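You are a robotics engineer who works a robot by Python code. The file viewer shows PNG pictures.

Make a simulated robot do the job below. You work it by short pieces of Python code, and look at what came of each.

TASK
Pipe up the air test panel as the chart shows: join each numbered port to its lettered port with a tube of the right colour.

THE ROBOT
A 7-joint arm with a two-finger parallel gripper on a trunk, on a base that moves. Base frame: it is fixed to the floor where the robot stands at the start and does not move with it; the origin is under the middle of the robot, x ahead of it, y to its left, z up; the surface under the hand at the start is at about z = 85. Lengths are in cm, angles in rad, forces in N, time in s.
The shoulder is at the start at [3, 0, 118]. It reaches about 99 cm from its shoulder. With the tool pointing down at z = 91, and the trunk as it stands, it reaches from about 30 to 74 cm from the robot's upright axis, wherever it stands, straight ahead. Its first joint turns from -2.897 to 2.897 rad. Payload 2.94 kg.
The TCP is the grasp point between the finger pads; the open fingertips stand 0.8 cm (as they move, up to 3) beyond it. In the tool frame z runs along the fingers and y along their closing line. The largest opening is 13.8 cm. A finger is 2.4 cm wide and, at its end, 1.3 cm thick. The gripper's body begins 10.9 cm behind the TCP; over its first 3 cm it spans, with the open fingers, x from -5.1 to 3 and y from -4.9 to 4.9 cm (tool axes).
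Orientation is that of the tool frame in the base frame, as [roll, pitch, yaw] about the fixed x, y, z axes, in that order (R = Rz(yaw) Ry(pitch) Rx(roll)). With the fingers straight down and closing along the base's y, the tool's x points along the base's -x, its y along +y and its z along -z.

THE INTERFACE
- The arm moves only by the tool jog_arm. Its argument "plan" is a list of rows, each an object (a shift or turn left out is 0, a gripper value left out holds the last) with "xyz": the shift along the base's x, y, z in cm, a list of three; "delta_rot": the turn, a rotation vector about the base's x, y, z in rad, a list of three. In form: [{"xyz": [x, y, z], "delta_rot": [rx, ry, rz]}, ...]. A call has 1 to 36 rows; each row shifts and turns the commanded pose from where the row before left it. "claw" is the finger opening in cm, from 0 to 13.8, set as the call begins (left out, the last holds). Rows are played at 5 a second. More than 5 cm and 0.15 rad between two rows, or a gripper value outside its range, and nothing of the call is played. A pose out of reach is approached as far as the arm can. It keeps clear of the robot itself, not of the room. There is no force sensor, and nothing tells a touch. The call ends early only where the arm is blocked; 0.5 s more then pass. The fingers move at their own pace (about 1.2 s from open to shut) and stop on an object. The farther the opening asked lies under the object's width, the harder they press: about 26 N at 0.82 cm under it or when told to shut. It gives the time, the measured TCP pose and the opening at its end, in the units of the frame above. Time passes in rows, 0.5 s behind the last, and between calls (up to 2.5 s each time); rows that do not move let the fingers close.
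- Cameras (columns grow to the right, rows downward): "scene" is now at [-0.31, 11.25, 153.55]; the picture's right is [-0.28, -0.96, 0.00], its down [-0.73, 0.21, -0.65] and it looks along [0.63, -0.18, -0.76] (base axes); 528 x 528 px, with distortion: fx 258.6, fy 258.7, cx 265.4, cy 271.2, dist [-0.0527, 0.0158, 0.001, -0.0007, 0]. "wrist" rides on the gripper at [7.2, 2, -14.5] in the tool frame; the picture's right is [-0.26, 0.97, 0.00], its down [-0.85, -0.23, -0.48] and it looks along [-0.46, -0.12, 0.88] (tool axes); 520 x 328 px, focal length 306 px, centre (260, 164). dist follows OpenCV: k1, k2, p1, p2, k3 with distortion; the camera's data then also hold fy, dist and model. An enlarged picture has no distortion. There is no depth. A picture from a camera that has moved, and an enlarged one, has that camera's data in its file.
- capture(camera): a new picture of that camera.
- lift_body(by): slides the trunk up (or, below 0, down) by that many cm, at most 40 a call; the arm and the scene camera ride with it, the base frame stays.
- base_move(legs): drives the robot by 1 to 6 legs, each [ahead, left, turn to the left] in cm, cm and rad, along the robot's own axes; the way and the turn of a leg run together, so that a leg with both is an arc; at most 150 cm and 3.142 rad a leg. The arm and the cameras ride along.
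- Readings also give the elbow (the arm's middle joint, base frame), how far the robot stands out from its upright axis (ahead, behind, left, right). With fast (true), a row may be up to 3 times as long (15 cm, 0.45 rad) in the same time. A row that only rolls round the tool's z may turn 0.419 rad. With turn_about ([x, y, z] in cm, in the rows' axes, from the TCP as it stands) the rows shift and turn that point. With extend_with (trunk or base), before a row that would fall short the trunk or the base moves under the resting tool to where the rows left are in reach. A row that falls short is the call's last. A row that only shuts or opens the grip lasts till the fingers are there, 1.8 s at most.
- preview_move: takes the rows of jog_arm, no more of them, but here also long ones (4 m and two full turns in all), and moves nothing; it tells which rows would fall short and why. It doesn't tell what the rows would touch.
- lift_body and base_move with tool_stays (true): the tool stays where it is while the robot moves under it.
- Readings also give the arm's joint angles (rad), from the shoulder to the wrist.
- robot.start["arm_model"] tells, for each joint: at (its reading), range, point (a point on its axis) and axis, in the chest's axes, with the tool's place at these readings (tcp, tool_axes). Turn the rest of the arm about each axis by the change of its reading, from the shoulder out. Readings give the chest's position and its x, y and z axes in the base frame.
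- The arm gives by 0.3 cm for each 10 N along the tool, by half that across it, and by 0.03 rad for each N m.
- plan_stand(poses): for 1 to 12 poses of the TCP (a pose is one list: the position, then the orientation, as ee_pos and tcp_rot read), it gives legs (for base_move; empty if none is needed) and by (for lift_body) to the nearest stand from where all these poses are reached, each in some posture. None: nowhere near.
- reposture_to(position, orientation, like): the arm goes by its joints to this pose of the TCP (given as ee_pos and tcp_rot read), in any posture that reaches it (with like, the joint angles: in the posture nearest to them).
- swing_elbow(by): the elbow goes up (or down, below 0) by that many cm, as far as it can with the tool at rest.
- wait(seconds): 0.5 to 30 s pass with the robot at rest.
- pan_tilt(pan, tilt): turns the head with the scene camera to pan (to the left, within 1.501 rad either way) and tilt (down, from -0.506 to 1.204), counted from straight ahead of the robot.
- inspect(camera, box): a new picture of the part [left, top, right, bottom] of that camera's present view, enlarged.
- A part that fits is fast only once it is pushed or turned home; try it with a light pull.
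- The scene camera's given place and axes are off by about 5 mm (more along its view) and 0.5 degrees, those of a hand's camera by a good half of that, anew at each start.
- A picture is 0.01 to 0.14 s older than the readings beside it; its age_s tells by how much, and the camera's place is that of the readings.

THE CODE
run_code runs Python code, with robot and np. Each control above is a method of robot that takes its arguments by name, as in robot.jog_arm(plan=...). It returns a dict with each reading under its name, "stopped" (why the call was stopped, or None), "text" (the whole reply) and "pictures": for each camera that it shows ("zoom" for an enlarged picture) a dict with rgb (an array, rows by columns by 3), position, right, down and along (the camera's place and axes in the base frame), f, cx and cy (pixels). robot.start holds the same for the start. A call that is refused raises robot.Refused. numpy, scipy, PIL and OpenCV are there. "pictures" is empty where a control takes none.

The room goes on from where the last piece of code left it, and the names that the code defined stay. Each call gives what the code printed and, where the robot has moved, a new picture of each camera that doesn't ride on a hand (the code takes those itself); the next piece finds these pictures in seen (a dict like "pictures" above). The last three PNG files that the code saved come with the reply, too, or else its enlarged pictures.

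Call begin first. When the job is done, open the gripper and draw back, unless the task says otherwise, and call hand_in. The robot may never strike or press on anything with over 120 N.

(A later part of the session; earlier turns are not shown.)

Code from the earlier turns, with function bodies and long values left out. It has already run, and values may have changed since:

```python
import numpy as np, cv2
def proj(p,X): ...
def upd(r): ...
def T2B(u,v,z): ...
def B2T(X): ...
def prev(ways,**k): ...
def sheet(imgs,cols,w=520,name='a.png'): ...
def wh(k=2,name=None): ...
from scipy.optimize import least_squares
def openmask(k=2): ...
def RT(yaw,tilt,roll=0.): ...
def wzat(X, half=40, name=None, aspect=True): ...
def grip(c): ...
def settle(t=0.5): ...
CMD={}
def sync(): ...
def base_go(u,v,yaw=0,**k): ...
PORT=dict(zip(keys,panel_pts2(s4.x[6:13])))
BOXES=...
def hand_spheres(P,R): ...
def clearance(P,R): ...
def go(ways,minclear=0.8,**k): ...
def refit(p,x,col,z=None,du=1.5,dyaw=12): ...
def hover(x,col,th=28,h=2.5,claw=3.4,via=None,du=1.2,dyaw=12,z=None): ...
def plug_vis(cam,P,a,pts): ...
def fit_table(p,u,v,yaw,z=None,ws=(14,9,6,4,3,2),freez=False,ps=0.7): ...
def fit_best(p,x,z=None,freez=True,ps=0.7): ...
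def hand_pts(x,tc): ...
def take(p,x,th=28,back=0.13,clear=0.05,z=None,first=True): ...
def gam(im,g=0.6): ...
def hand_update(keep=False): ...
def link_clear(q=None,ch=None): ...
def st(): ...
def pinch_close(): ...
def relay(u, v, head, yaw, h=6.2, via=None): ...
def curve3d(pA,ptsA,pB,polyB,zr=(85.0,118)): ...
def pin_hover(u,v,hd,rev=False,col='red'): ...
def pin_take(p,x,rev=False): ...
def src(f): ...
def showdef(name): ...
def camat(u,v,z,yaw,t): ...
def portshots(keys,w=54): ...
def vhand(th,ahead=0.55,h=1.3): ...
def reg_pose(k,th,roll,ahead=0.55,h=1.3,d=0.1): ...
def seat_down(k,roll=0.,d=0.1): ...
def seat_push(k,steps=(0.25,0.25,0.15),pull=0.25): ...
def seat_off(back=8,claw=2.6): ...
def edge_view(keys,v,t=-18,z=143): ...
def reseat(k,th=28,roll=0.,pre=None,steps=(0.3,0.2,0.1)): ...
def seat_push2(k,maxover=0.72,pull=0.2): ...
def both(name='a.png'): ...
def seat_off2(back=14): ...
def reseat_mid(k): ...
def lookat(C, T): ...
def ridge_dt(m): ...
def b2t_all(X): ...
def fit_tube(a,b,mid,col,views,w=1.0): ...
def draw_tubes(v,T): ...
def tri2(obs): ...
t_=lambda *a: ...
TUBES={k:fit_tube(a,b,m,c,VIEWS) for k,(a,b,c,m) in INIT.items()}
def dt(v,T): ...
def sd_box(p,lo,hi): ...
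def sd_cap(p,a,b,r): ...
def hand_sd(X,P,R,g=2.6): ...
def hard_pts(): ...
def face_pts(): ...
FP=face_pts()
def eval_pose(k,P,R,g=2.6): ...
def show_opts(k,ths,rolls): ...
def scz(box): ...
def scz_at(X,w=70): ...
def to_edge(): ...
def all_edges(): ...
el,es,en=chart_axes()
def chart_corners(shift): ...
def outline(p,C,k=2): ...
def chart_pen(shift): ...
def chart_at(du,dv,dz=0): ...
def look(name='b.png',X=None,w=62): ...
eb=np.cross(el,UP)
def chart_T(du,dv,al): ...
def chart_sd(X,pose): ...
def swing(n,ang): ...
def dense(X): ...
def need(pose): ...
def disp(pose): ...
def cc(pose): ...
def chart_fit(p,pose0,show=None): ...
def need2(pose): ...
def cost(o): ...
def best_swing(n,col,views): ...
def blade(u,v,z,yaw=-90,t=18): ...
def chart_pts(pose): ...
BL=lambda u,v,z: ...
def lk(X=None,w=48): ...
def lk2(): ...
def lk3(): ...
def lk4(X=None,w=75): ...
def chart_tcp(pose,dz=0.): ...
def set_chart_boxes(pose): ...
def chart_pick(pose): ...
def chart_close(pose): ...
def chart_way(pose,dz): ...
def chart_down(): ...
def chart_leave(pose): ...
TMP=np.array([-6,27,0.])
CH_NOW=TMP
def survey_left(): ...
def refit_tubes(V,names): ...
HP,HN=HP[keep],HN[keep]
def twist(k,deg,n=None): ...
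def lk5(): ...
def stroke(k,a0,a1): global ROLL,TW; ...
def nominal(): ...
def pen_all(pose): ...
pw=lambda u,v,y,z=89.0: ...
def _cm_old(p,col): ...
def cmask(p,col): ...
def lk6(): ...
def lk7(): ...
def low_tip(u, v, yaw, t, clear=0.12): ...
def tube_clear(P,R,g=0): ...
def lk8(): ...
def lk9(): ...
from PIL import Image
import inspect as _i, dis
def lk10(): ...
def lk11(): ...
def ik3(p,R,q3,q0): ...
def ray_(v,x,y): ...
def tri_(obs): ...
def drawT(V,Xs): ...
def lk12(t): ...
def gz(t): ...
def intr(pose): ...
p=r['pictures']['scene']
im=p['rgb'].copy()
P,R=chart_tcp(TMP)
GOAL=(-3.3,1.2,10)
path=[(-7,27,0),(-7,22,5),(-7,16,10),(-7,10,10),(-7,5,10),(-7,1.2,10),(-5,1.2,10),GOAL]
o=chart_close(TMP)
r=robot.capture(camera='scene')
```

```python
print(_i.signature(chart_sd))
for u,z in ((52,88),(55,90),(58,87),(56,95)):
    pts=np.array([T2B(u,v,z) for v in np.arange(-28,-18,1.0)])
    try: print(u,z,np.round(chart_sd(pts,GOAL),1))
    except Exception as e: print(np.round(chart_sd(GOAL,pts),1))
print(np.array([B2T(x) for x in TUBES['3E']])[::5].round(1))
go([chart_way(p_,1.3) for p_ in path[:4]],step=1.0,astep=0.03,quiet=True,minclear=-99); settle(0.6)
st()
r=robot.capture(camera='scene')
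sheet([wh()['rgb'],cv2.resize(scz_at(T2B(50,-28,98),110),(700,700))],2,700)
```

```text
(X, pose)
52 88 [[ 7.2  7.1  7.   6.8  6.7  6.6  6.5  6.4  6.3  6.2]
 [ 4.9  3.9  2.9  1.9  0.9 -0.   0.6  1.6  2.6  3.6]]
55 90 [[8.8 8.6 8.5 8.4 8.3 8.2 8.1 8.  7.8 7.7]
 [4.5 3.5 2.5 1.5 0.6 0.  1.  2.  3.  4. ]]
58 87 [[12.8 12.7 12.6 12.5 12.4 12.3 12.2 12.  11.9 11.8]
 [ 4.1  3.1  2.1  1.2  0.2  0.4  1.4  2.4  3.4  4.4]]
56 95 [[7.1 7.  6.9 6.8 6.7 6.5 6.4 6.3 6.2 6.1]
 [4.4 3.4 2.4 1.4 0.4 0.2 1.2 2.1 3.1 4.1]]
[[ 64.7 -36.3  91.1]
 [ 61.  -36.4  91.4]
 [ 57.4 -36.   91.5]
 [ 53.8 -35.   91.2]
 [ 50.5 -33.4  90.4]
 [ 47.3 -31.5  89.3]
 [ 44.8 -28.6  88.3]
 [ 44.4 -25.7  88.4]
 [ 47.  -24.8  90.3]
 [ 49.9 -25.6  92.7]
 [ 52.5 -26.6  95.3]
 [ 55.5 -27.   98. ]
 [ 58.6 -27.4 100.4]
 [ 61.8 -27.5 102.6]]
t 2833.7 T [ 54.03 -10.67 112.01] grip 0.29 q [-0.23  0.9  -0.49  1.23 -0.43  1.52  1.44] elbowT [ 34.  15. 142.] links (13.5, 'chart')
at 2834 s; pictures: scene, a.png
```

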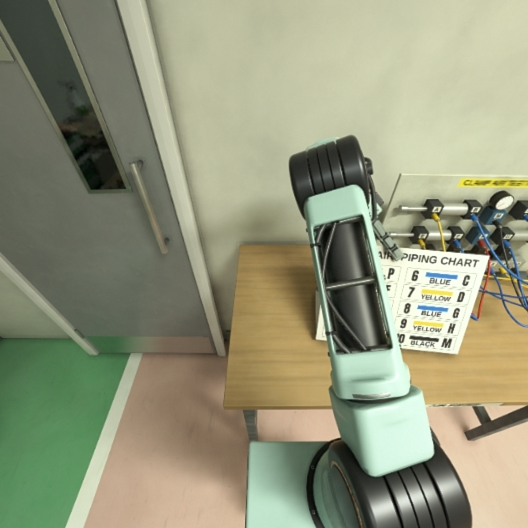

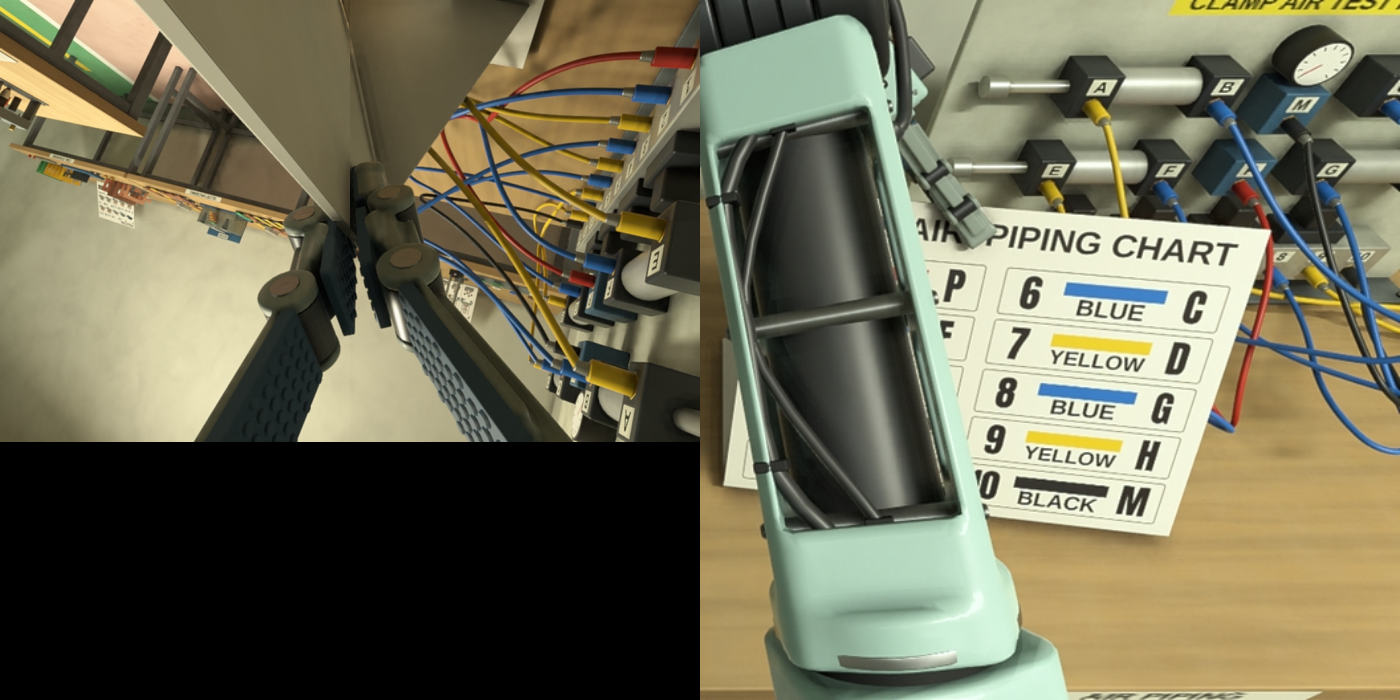

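```python
go([chart_way(p_,1.3) for p_ in path[4:6]],step=0.8,astep=0.03,quiet=True,minclear=-99); settle(0.6)
a=[wh()['rgb'],cv2.resize(scz_at(T2B(50,-36,98),100),(700,700))]
go([chart_way(p_,1.3) for p_ in path[6:]],step=0.5,astep=0.03,quiet=True,minclear=-99); settle(0.6)
st()
sheet([a[0],wh()['rgb'],a[1],cv2.resize(scz_at(T2B(50,-36,98),100),(700,700))],2,700)
```

```text
t 2839.9 T [ 57.54 -19.48 111.99] grip 0.29 q [-0.04  1.06 -0.5   0.92 -0.42  1.56  1.27] elbowT [ 37.   9. 136.] links (6.6, 'panel')
at 2840 s; pictures: scene, a.png
```

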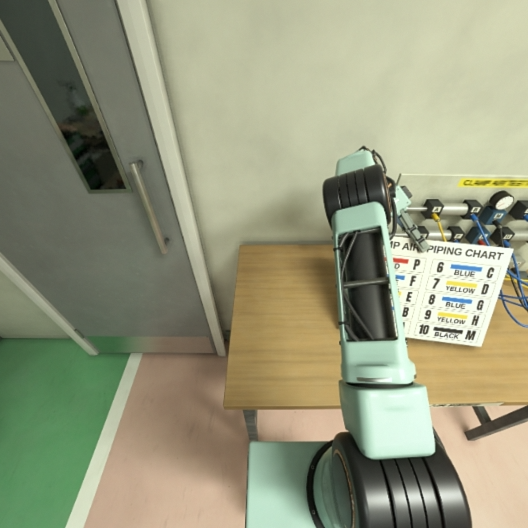

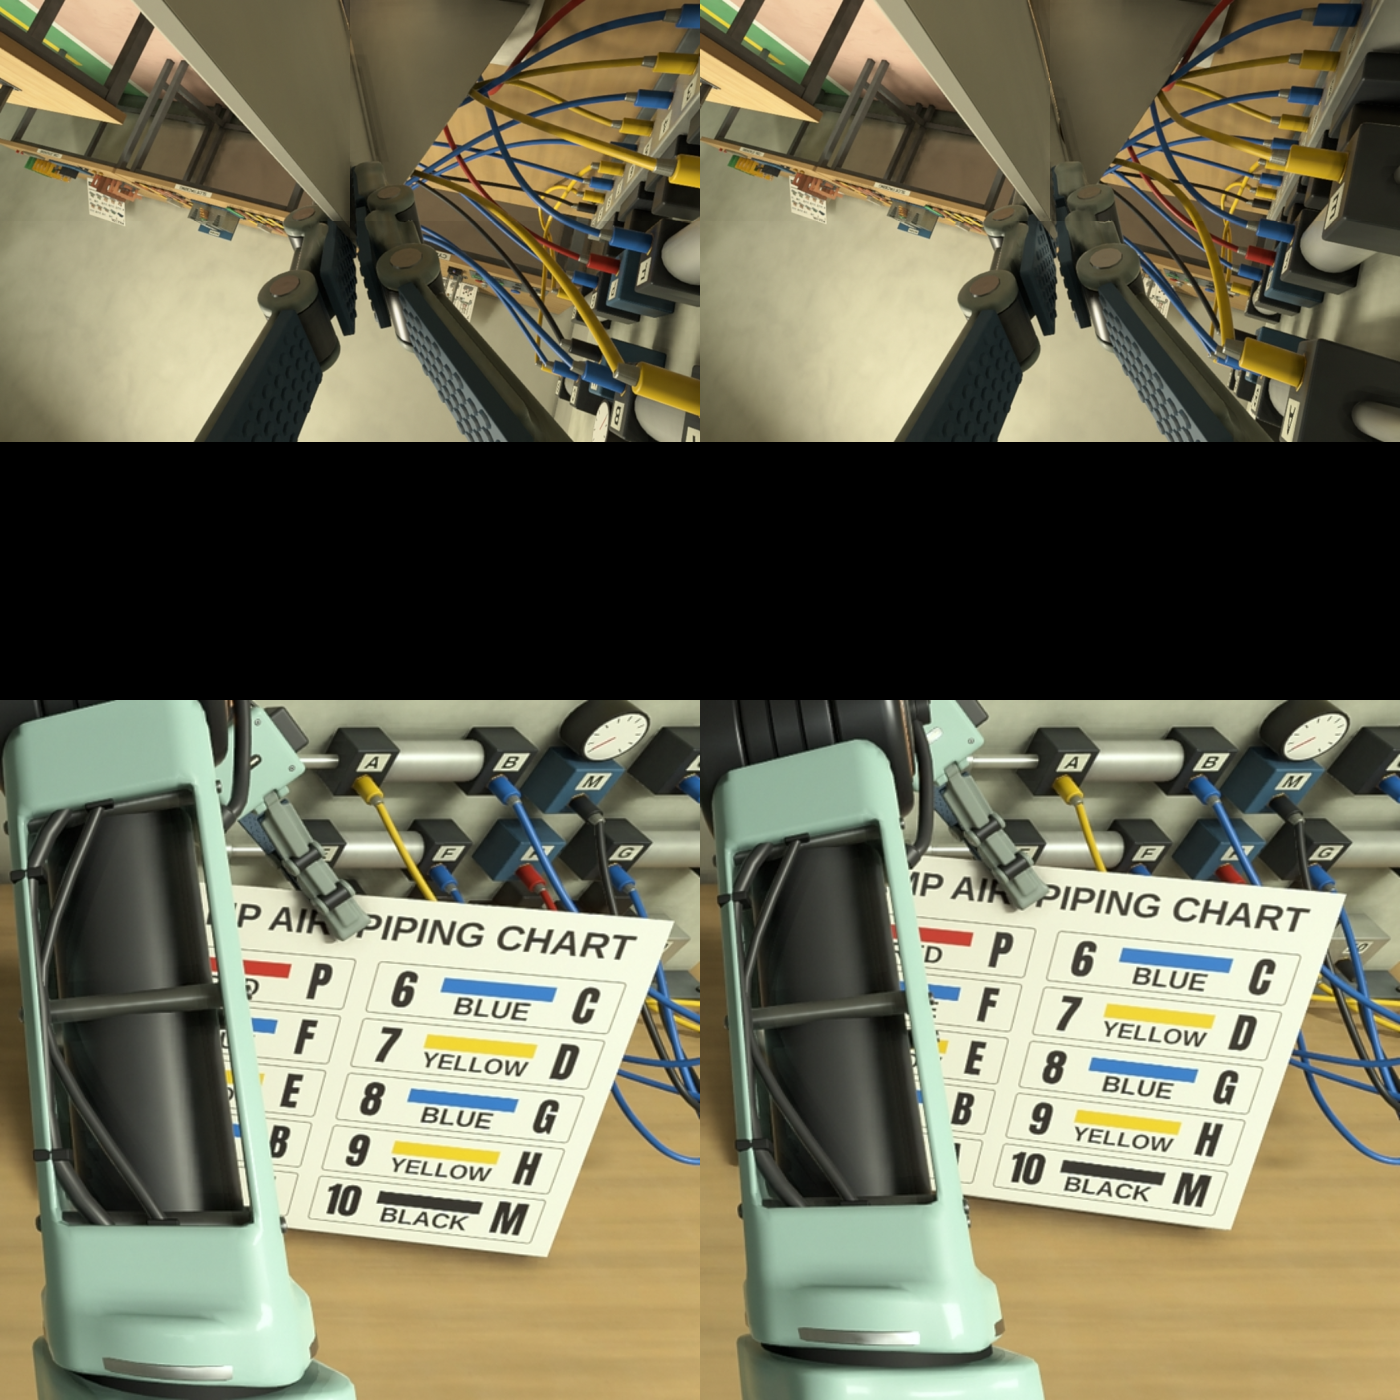

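```python
print(clearance(CMD['p'],CMD['R']))
go([chart_way(GOAL,0.3)],step=0.4,quiet=True,minclear=-99)
chart_down()
a0=wh()['rgb']; s0=cv2.resize(scz_at(T2B(50,-36,98),100),(700,700))
grip(2.0); settle(1.0)
a1=wh()['rgb']
upd(robot.wait(seconds=10))
a2=wh()['rgb']; s1=cv2.resize(scz_at(T2B(50,-36,98),100),(700,700))
st()
Rw=chart_T(GOAL); print([type(x) for x in Rw])
sheet([a1,a2,s0,s1],2,700)
```

```text
(-0.1, 'panel', 1)
down 0.03 0.29
t 2855.7 T [ 57.65 -19.55 110.48] grip 1.97 q [-0.05  1.06 -0.5   0.95 -0.42  1.52  1.29] elbowT [ 38.   9. 136.] links (6.4, 'panel')
Traceback (most recent call last):
  File "code314", line 11, in <module>
    Rw=chart_T(GOAL); print([type(x) for x in Rw])
TypeError: chart_T() missing 2 required positional arguments: 'dv' and 'al'
at 2856 s; pictures: scene, 6788_zoom.png, 6789_zoom.png, 6791_zoom.png
```

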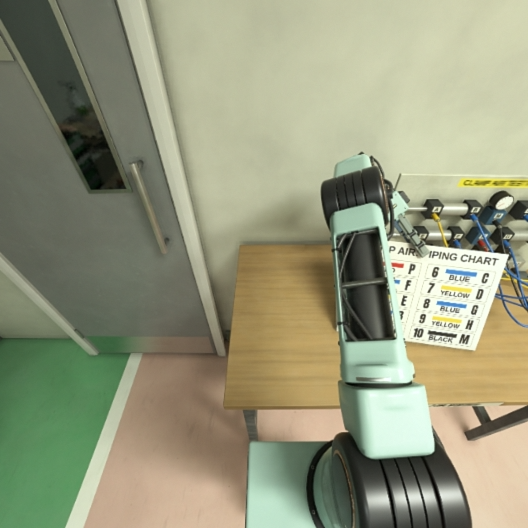

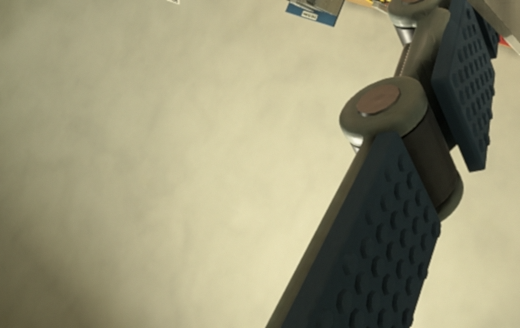

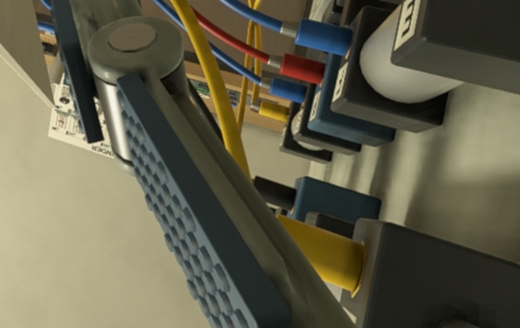

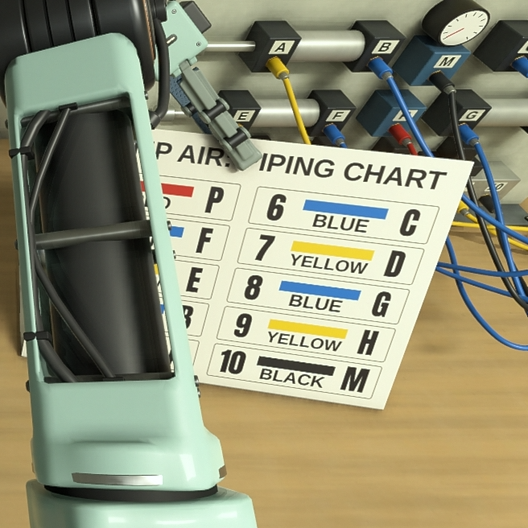

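```python
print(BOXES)
showdef('clearance')
Pw=CMD['p']+np.array(HP)@CMD['R'].T if np.array(HP).ndim==2 else None
print(np.array(HP).shape, np.array(FP).shape)
dis.dis(chart_leave)
sheet([a1,a2,s0,s1],2,700)
```

```text
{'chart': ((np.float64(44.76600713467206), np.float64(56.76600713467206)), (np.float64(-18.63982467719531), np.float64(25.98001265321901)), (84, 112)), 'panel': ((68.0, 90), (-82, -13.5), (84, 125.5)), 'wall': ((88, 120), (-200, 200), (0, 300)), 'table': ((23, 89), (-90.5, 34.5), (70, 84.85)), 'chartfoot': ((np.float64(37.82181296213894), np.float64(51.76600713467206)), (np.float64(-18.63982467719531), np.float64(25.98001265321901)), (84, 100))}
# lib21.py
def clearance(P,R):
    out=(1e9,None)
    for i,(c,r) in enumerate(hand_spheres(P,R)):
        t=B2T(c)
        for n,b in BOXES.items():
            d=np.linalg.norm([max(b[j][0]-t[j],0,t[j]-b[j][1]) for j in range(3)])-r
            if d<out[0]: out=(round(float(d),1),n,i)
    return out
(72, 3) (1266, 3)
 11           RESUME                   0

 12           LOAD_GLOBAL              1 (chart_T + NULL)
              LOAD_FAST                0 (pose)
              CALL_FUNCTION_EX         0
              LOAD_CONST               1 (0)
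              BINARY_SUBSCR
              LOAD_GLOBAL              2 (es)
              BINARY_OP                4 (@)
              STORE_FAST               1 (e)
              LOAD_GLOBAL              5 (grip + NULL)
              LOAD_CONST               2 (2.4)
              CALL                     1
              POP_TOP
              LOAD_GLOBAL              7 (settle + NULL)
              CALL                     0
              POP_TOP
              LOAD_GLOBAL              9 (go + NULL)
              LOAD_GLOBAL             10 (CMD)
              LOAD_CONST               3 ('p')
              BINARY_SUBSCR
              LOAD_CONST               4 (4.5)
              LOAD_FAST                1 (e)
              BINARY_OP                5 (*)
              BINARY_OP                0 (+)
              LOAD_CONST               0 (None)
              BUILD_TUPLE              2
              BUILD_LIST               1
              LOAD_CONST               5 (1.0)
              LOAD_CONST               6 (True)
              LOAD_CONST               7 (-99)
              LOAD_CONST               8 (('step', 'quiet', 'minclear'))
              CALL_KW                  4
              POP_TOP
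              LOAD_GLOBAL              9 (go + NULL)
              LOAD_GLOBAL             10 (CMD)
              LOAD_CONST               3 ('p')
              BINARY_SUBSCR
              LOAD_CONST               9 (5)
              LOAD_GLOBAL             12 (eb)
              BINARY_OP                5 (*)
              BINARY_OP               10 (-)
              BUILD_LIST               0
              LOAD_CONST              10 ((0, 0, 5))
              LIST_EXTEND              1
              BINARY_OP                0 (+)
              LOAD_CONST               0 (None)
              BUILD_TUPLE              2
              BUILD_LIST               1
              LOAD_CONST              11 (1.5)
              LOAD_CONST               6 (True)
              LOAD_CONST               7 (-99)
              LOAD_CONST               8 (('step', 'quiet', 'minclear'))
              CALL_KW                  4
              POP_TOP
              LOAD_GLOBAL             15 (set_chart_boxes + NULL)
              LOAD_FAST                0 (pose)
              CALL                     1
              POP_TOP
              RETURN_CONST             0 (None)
at 2856 s; pictures: a.png
```

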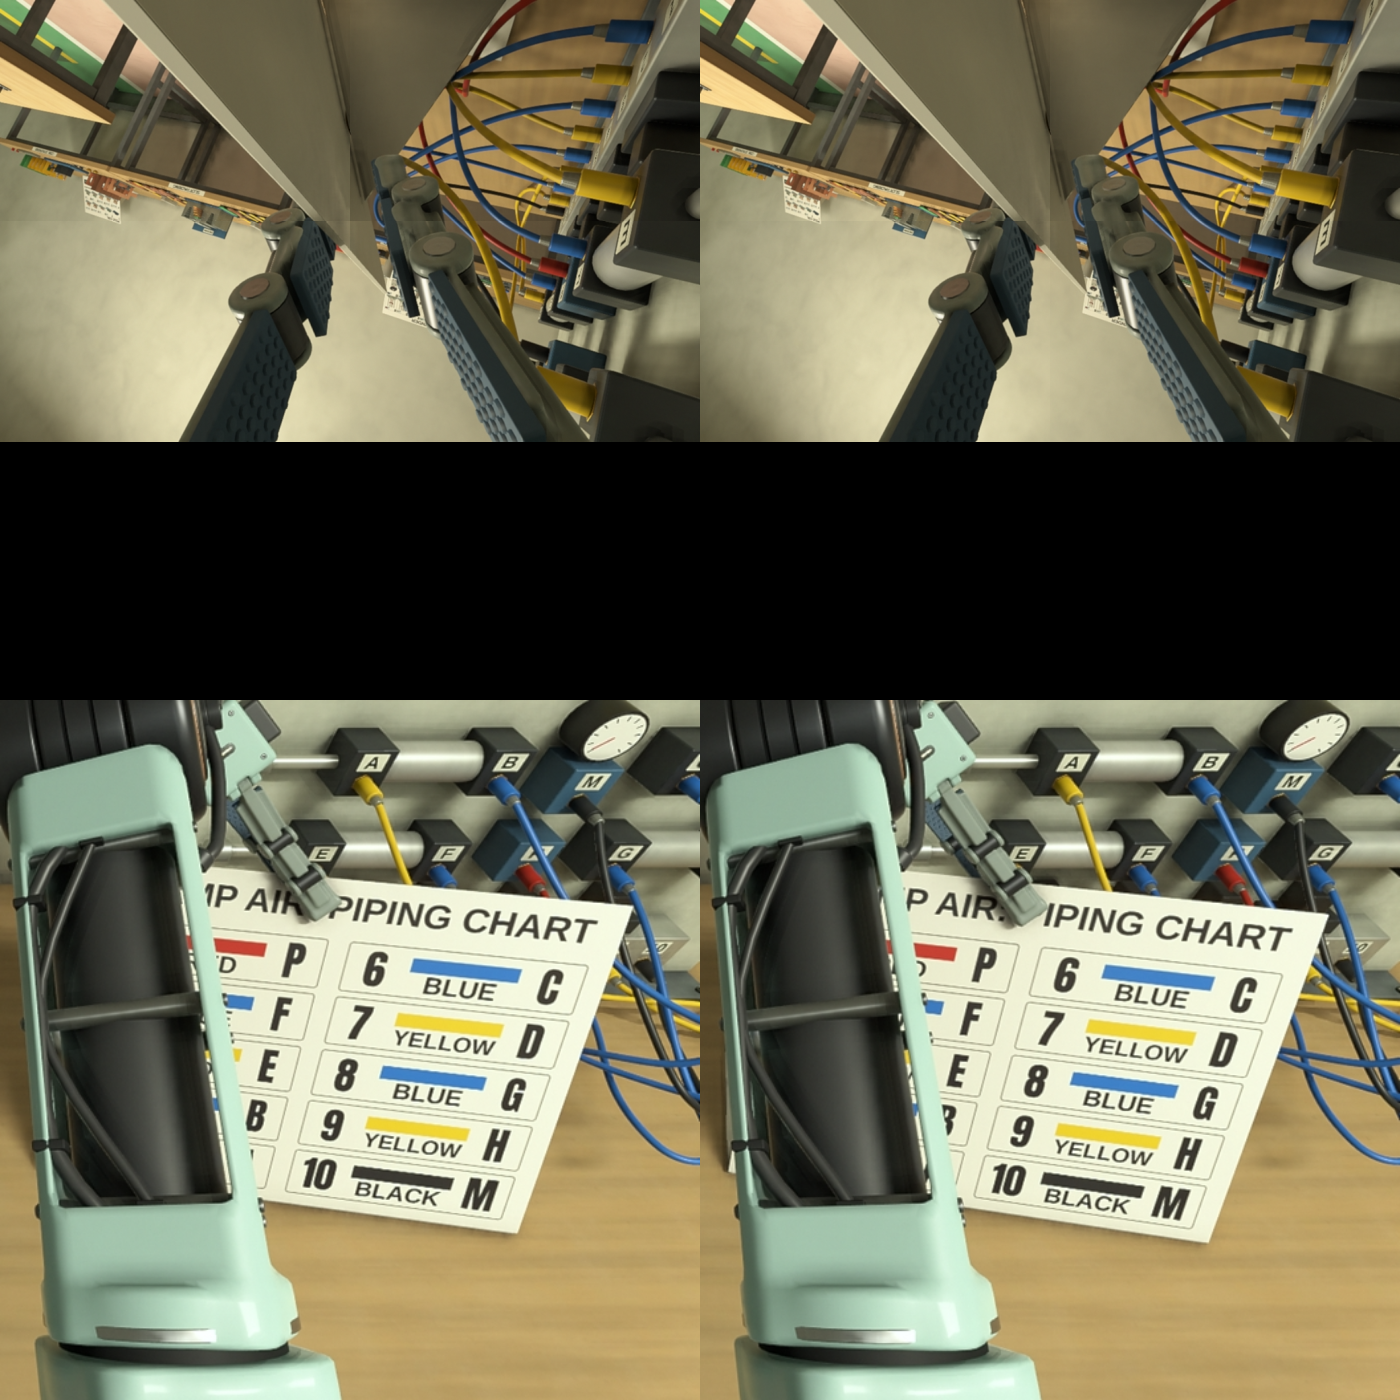

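```python
def scv(): return cv2.resize(scz_at(T2B(50,-36,98),100),(700,700))
s1=scv()
grip(3.6); settle(2.0)
s2=scv(); a3=wh()['rgb']
for i,(c,r) in enumerate(hand_spheres(CMD['p'],CMD['R'])): print(i,B2T(c).round(1),r)
sheet([a2,a3,s1,s2],2,700)
```

```text
0 [ 61.  -14.3 115.4] 3.6
1 [ 65.6 -10.6 117.9] 3.9
2 [ 61.8 -10.1 120.1] 3.9
3 [ 64.9 -12.  121.5] 2.6
4 [ 63.9  -3.8 113.9] 3.0
5 [ 66.7  -5.8 123.3] 4.0
6 [ 69.5  -1.7 127.1] 5.5
at 2858 s; pictures: scene, a.png
```

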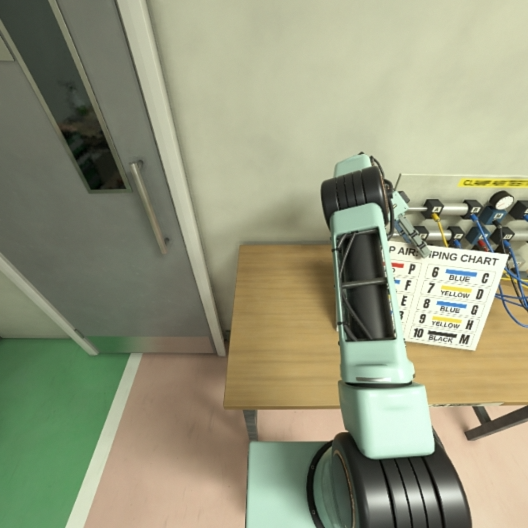

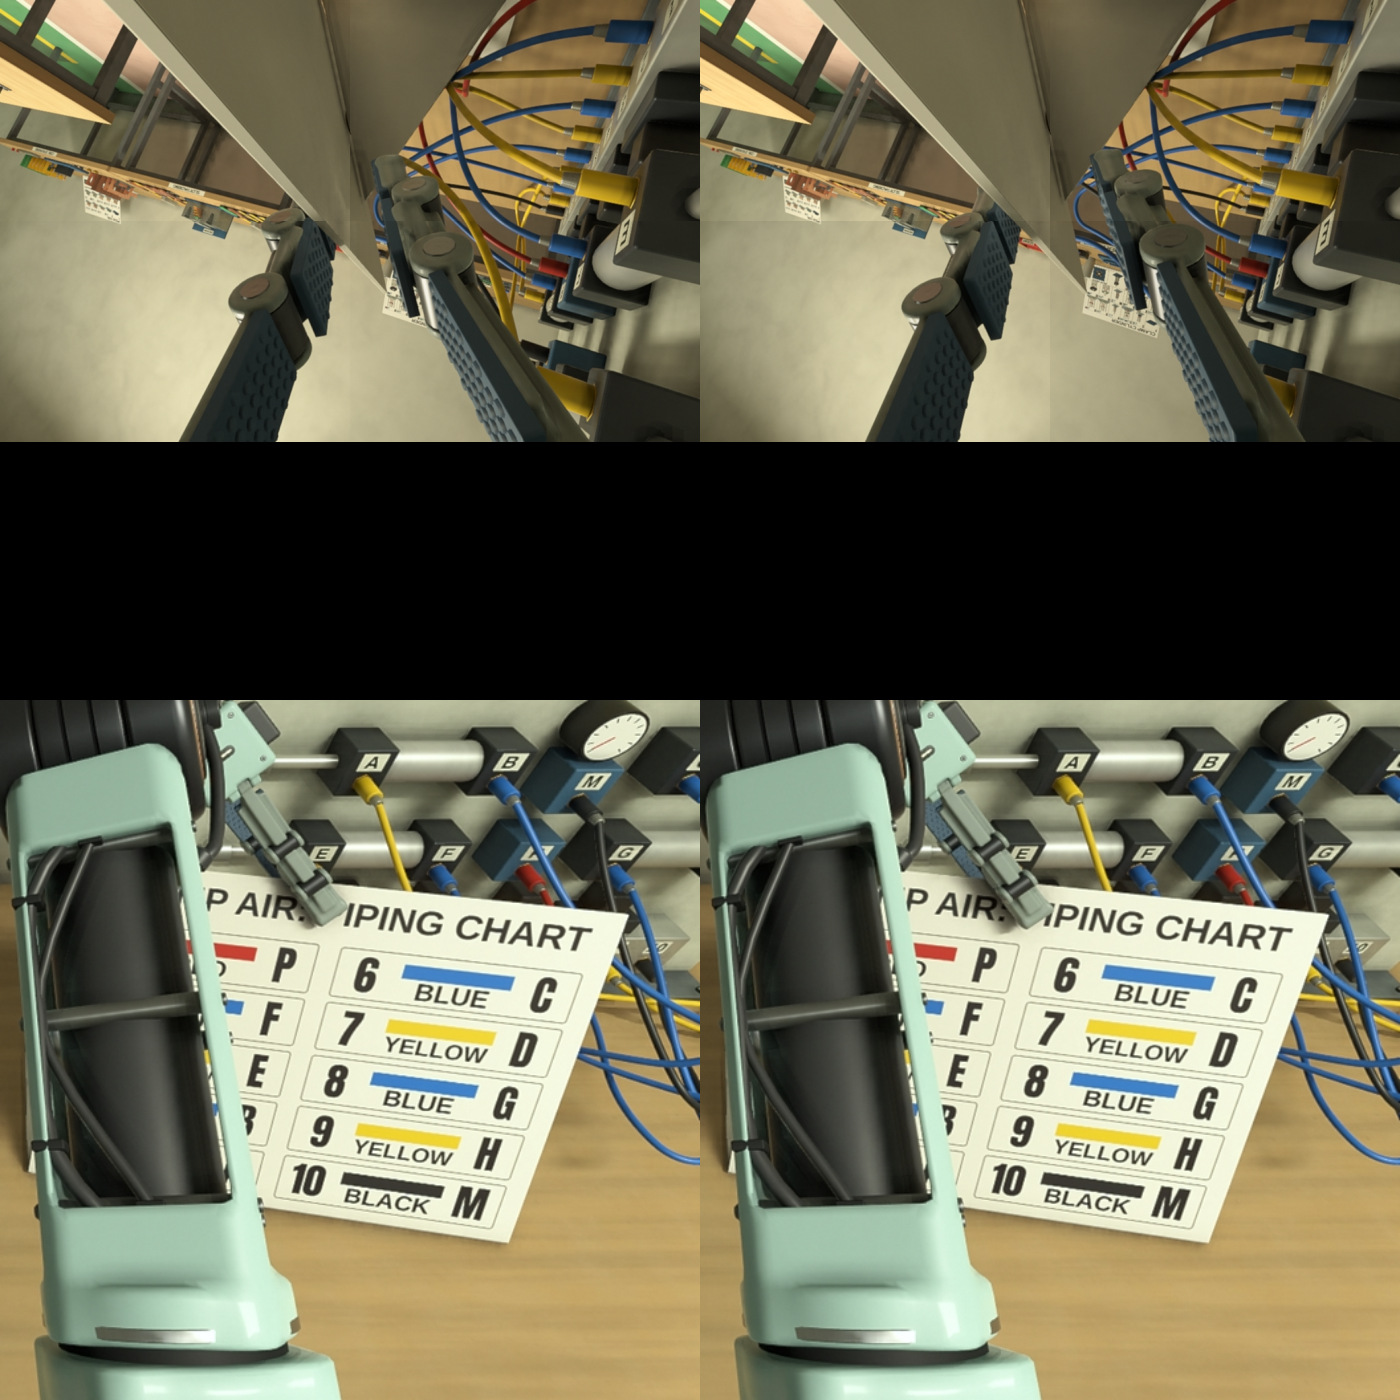

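```python
Rz=chart_T(*GOAL)[0]; e=Rz@es; b=Rz@eb
print(B2T(e),B2T(b))
grip(2.8)
go([(CMD['p']+4.0*e-2.5*b,None)],step=0.8,quiet=True,minclear=-99)
go([(CMD['p']-5*b+np.array([0,0,6.])+T2B(-2,0,0),None)],step=1.5,quiet=True,minclear=-99)
set_chart_boxes(GOAL)
st()
s3=scv()
go([(CMD['p']+T2B(-12,0,6),None)],step=2.5,quiet=True)
go([(T2B(42,-8,126),RT(0,25))],step=2.5,quiet=True)
st()
sheet([s3,scv()],2,700)
```

```text
[ 0.496 -0.065  0.866] [ 0.991 -0.131  0.   ]
t 2862.2 T [ 50.12 -18.58 120.26] grip 2.79 q [-0.17  0.73 -0.57  1.31 -0.51  1.48  1.28] elbowT [ 31.  12. 146.] links (12.5, 'panel')
t 2867.2 T [ 42.    -8.07 126.1 ] grip 2.79 q [-0.69 -0.44 -0.97  2.05 -0.28  0.93 -0.18] elbowT [ -4.  -2. 155.] links (34.3, 'table')
at 2867 s; pictures: scene, a.png
```

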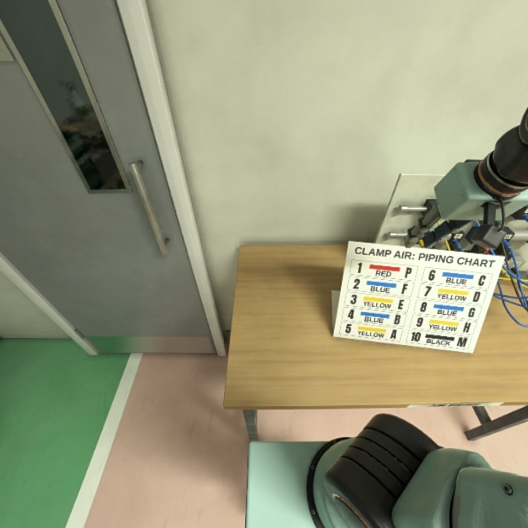

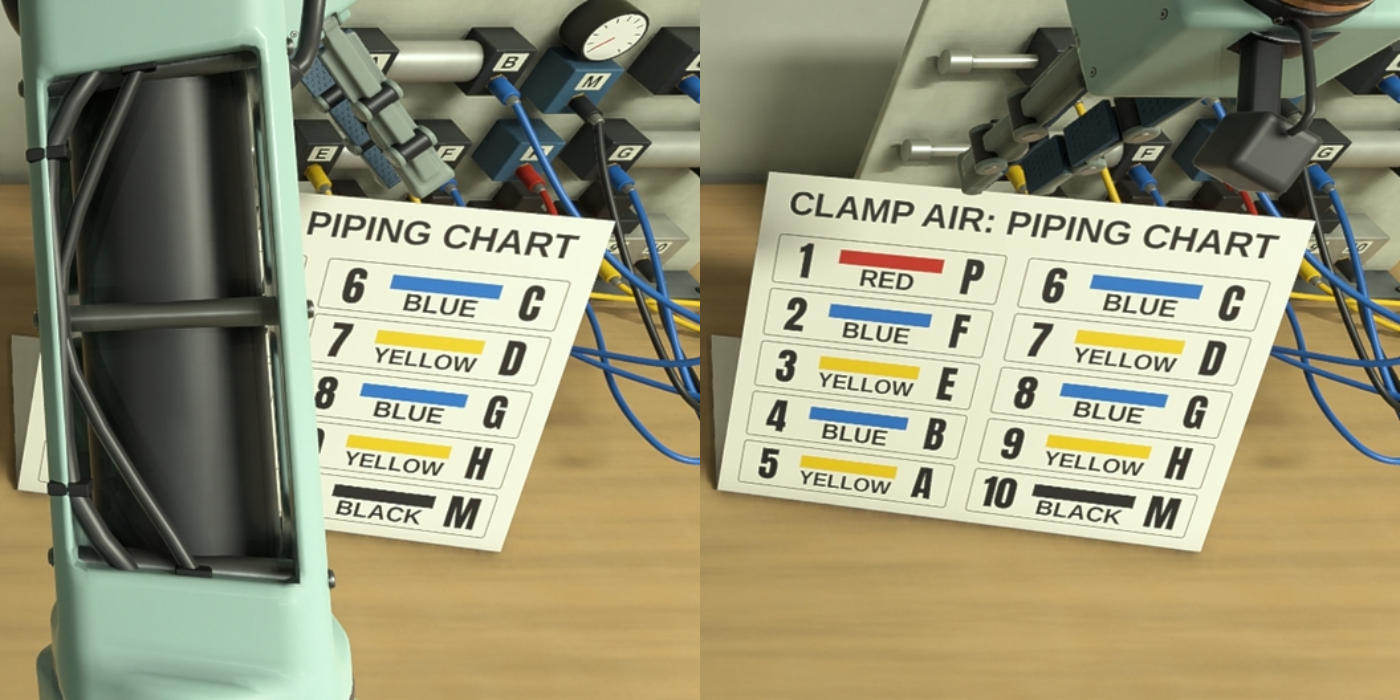

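```python
w=lookat((14,-36,128),(50,-22,97))
print(B2T(w[0]),prev([w]))
base_go(-12,6)
print(prev([w]))
go([w],quiet=True,claw=13.8); settle(0.8); st()
m=wh()
out=chart_fit(m,(-4.5,2,12))
print(out if not isinstance(out,tuple) else [o for o in out if not (isinstance(o,np.ndarray) and o.ndim==3)])
pf=np.array(out[0] if isinstance(out,tuple) else out)
im=m['rgb'].copy()
for u in proj(m,np.array(cc(pf))): cv2.circle(im,(int(u[0]),int(u[1])),3,(255,0,255),-1)
Image.fromarray(im[::-1,::-1]).save('a.png')
```

```text
[ 26.482 -33.054 119.131] every row is in reach
base [-12.21   6.01   0.84] None tcp [ 28.34  -10.962 126.16 ]
every row is in reach
t 2872.3 T [ 26.27 -33.08 119.21] grip 13.77 q [-1.19 -0.84 -1.69  1.6  -0.48  1.15 -0.9 ] elbowT [-16. -20. 145.] links (41.1, 'chart')
[array([-5.238,  1.73 , 10.265]), 71, 0.98]
at 2872 s; pictures: scene, a.png
```

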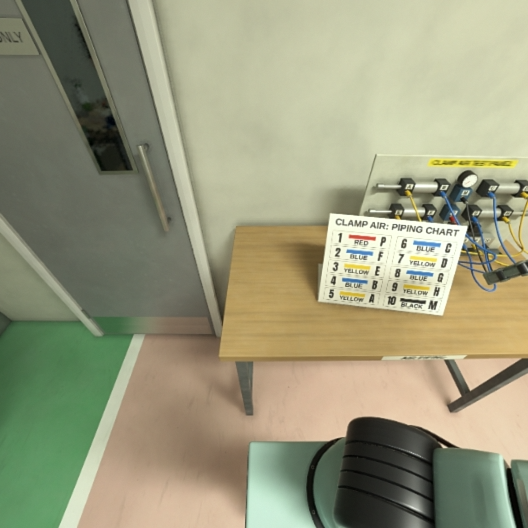

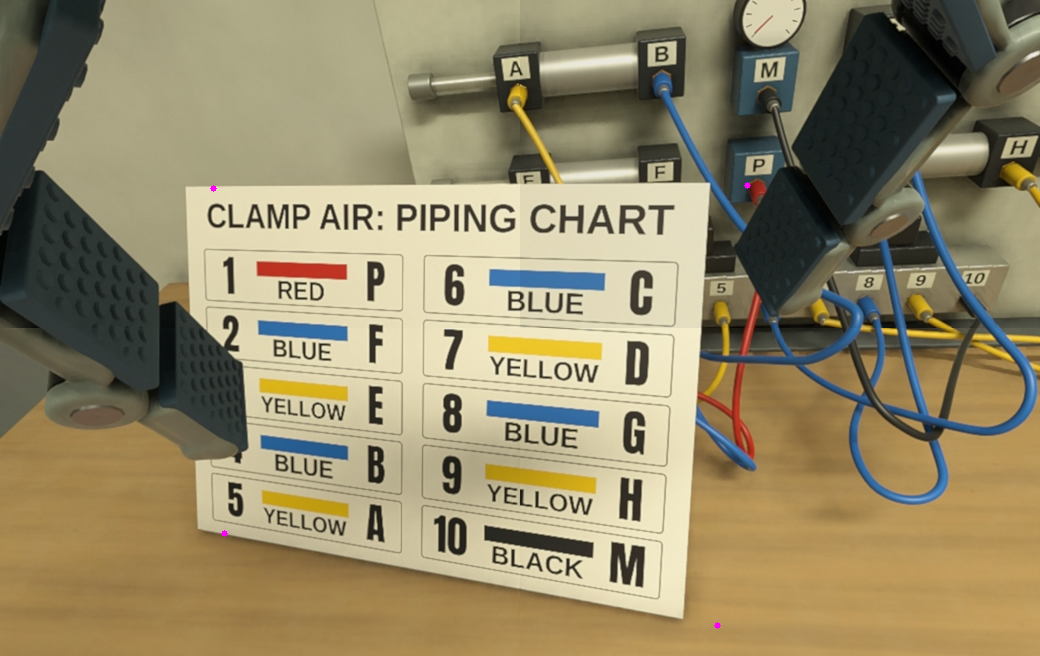

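```python
def fit_corners(m,pix,flipd=True,x0=(-5,3,10)):
    H,W=m['rgb'].shape[:2]; pix=np.array(pix,float)
    if flipd: pix=np.array([W-1,H-1])-pix
    r=least_squares(lambda x:(proj(m,np.array(cc(x)))-pix).ravel(),x0); return r.x,r.fun
x,res=fit_corners(m,[(187,187),(709,183),(683,617),(198,528)])
print(x.round(2),res.round(1))
out=chart_fit(m,x); print(out[:3] if isinstance(out,(tuple,list)) else out)
pf=np.array(out[0]); print(disp(pf),intr(pf))
im=m['rgb'].copy()
for u in proj(m,np.array(list(cc(pf))+[PORT[k] for k in ('A','B','M','P','5','8','9')])): cv2.circle(im,(int(u[0]),int(u[1])),3,(255,0,255),-1)
for n in ('4B','2F','1P','5A','8G','6C'):
    for u in proj(m,TUBES[n][::2]): cv2.circle(im,(int(u[0]),int(u[1])),1,(0,255,255),-1)
Image.fromarray(im[::-1,::-1]).resize((1560,984),Image.LANCZOS).save('a.png')
```

```text
[-4.95  4.1  10.  ] [-1.3 -1.3  1.6 -1.   1.1  0.2 -2.8 -2.2]
(array([-4.933,  4.059, 10.172]), 105, 0.55)
[7.0, 6.1, 5.9] {}
at 2872 s; pictures: a.png
```

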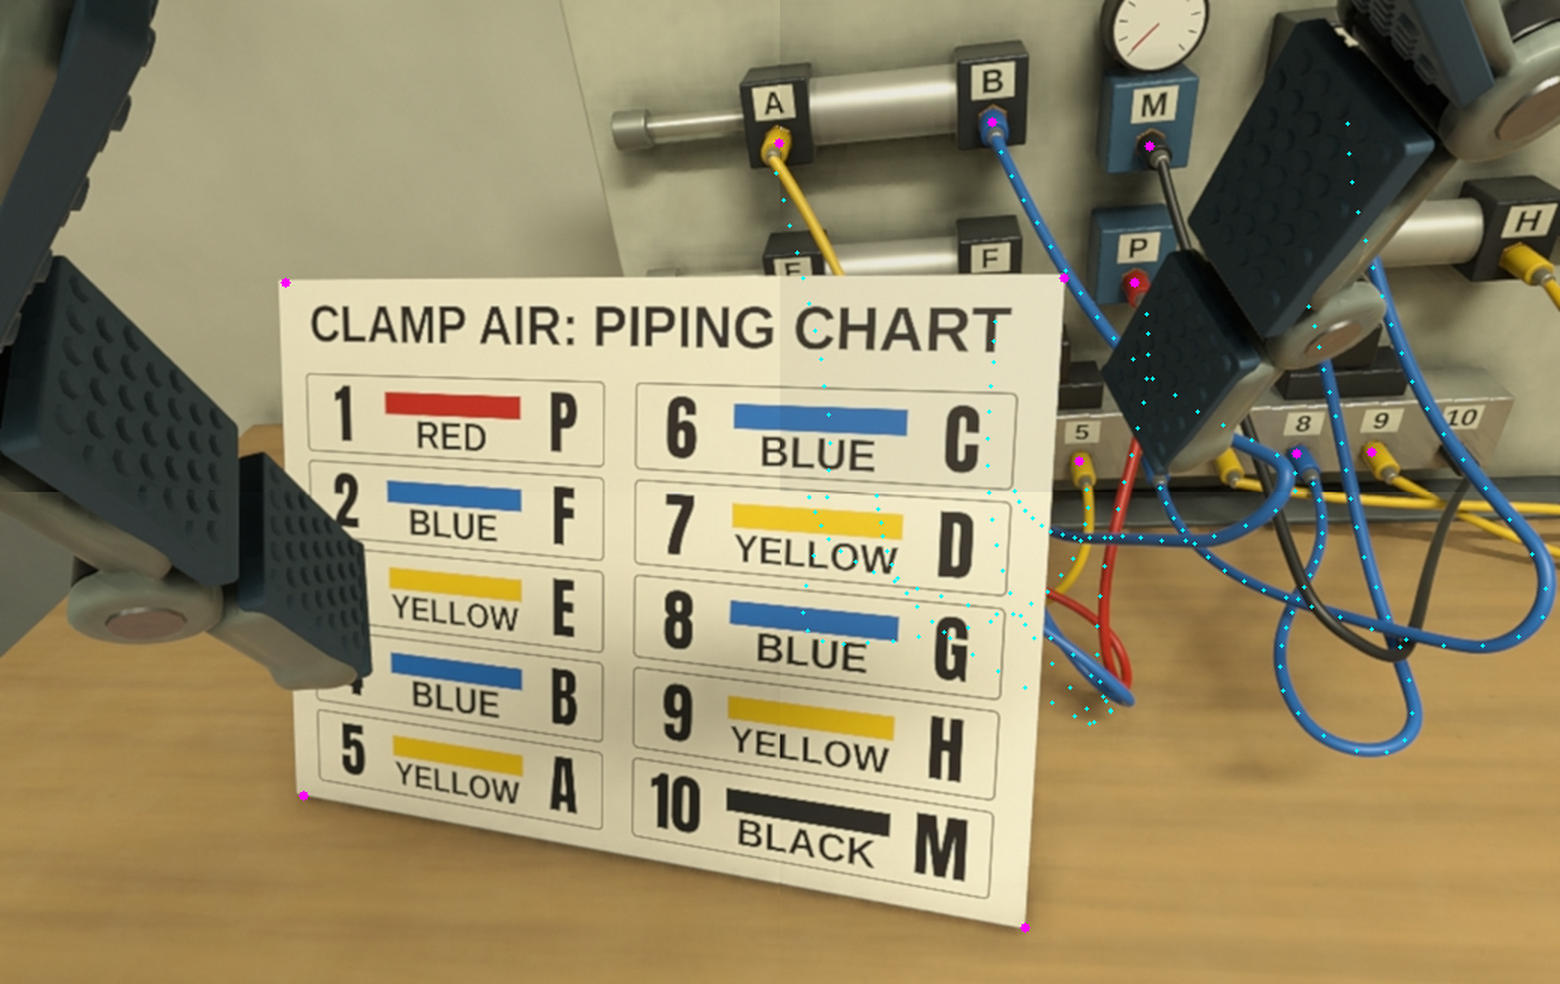

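```python
CH_NOW=np.array([-4.93-0.3,4.06+0.1,10.2]); set_chart_boxes(CH_NOW)
go([(T2B(34,-20,132),RT(0,20))],step=3,quiet=True)
base_go(-8,-20,tool_stays=True); st()
base_go(2,-32); st()
upd(robot.swing_elbow(by=10)); sync()
go([camat(52,-32,143,-50,0),camat(58,-32,143,-70,0),camat(62,-32,143,-90,-10)],quiet=True); st()
settle(0.6); m1=wh(); m1['mask']=openmask(2)
go([camat(64,-18,142,-90,-5)],quiet=True); settle(0.6); m2=wh(); m2['mask']=openmask(2)
st()
sheet([m1['rgb'],m2['rgb']],1,1040)
```

```text
base [ -8.01 -20.42   0.55] None tcp [ 34.043 -20.412 132.07 ]
t 2881.1 T [ 34.19 -20.29 132.04] grip 13.77 q [-0.88 -0.34 -0.66  1.9  -0.3   1.18  0.28] elbowT [ -9. -29. 156.] links (39.4, 'table')
base [  1.57 -31.92   0.78] None tcp [ 43.958 -31.613 132.11 ]
t 2883.5 T [ 43.97 -31.63 132.12] grip 13.77 q [-0.88 -0.34 -0.66  1.9  -0.3   1.18  0.28] elbowT [  1. -40. 156.] links (32.0, 'chartfoot')
t 2888.3 T [ 60.44 -36.58 128.26] grip 13.77 q [-0.18  0.62 -0.72  0.99  0.56  1.71  1.21] elbowT [ 28. -30. 149.] links (22.1, 'wall')
t 2890.5 T [ 62.67 -23.73 127.88] grip 13.77 q [-0.4   0.7  -0.73  0.86  0.53  1.72  1.47] elbowT [ 28. -24. 147.] links (19.7, 'wall')
at 2890 s; pictures: scene, a.png
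```

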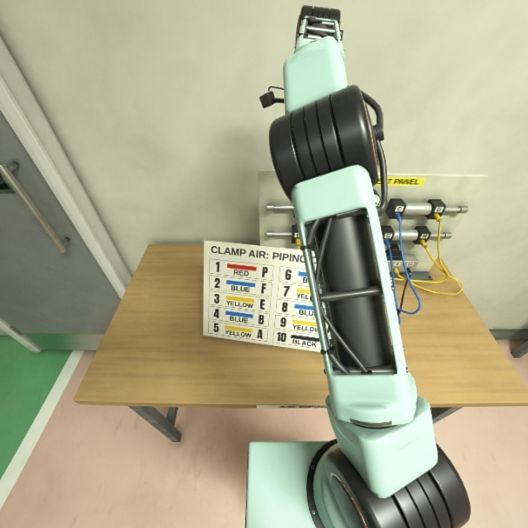

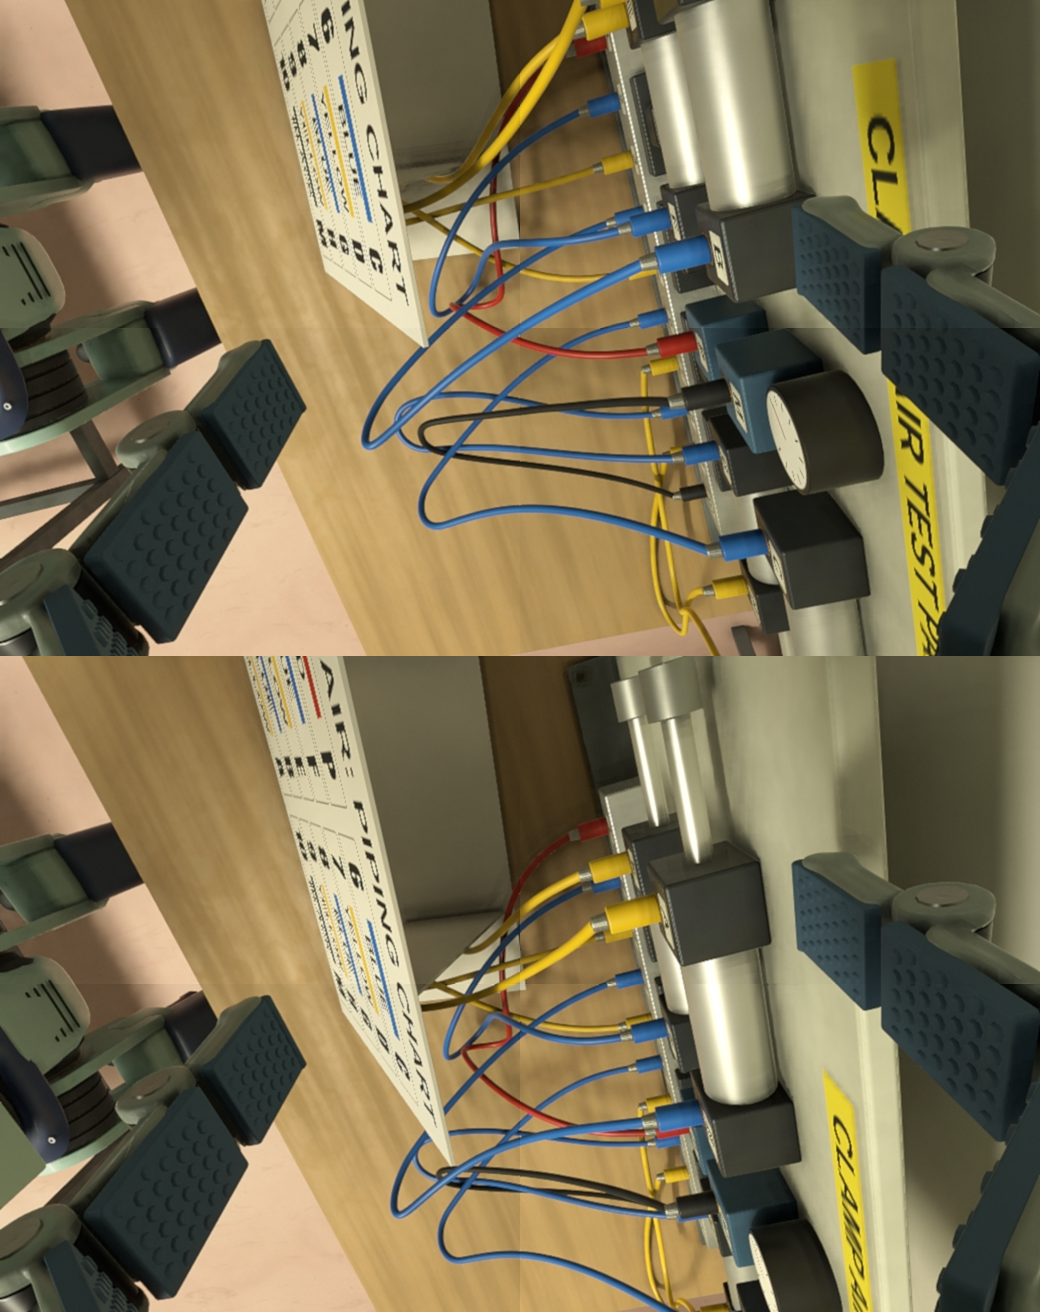

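```python
z2=wzat(T2B(52,-30,88),45)
go([camat(66,-2,140,-90,0)],quiet=True); settle(0.6); m3=wh(); st()
z3=wzat(T2B(52,-20,88),70)
sheet([z2['rgb'],m3['rgb']],1,1040)
```

```text
!! time_s: 2891.8
ee_pos: [64.98, 5.79, 126.66]
tcp_rot: [-3.141, -0.008, 1.811]
grip_width: 13.77
joint angles: [-0.389, 1.023, -0.635, 0.187, 0.588, 1.963, 1.864]
elbow: [38.89, -11.91, 137.4]
out of reach, approached as far as the arm can: row 4 (row 4: joint 6 at its end (1 is at the shoulder); short by 1.0 cm and 0.0 rad)
joints allow a turn about the tool's z of: [1.222, -4.887]
trunk travel left (down, up): [-43.4, 2.0]
robot x, y, heading: [9.27, -30.61, 0.258]
stands out: [72.4, 28.3, 30.2, 28.3]
chest position: [9.3, -30.57, 121.38]
chest axes: [[0.966, 0.2584, 0.0003], [-0.2584, 0.966, 0.0001], [-0.0003, -0.0001, 1.0]]
head pan, tilt: [0.0, 0.799]
Traceback (most recent call last):
  File "code321", line 3, in <module>
    go([camat(66,-2,140,-90,0)],quiet=True); settle(0.6); m3=wh(); st()
    ~~^^^^^^^^^^^^^^^^^^^^^^^^^^^^^^^^^^^^^
RuntimeError: move stopped
at 2892 s; pictures: scene, 6857_zoom.png
```

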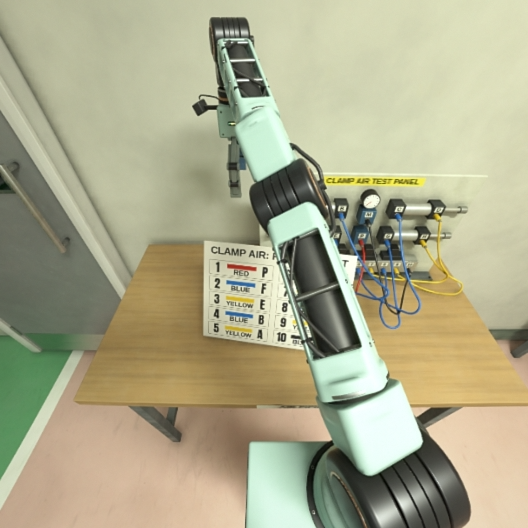

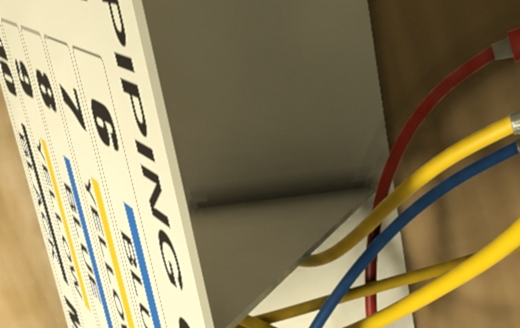

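```python
sync()
go([camat(62,-14,141,-90,0)],quiet=True)
base_go(3,6); st()
w=camat(68,16,126,-100,20)
print(B2T(w[0]),clearance(*w),prev([w]))
w=lookat((68,18,122),(52,-20,93))
print(B2T(w[0]),clearance(*w),prev([w]), w[1].round(2))
go([w],quiet=True); settle(0.6); st()
m4=wh()
z4=wzat(T2B(52,-18,92),75)
sheet([m4['rgb'],z4['rgb']],1,1040)
```

```text
base [3.17 5.43 1.01] None tcp [ 61.067  16.342 126.95 ]
t 2898.5 T [ 61.05  16.3  126.97] grip 13.77 q [-0.57  0.62 -0.74  1.03  0.4   1.62  1.53] elbowT [ 26.  16. 149.] links (21.5, 'wall')
[ 64.255   5.003 115.599] (9.5, 'chart', 0) every row is in reach
[ 61.224   6.49  113.952] (8.2, 'chart', 0) every row is in reach [[ 0.13  0.99 -0.08]
 [ 0.85 -0.15 -0.51]
 [-0.51  0.   -0.86]]
t 2900.7 T [ 61.3    6.56 113.85] grip 13.77 q [-0.63  0.94 -0.89  1.09  0.18  1.56  1.9 ] elbowT [ 32.  22. 141.] links (15.9, 'wall')
at 2901 s; pictures: scene, a.png
```

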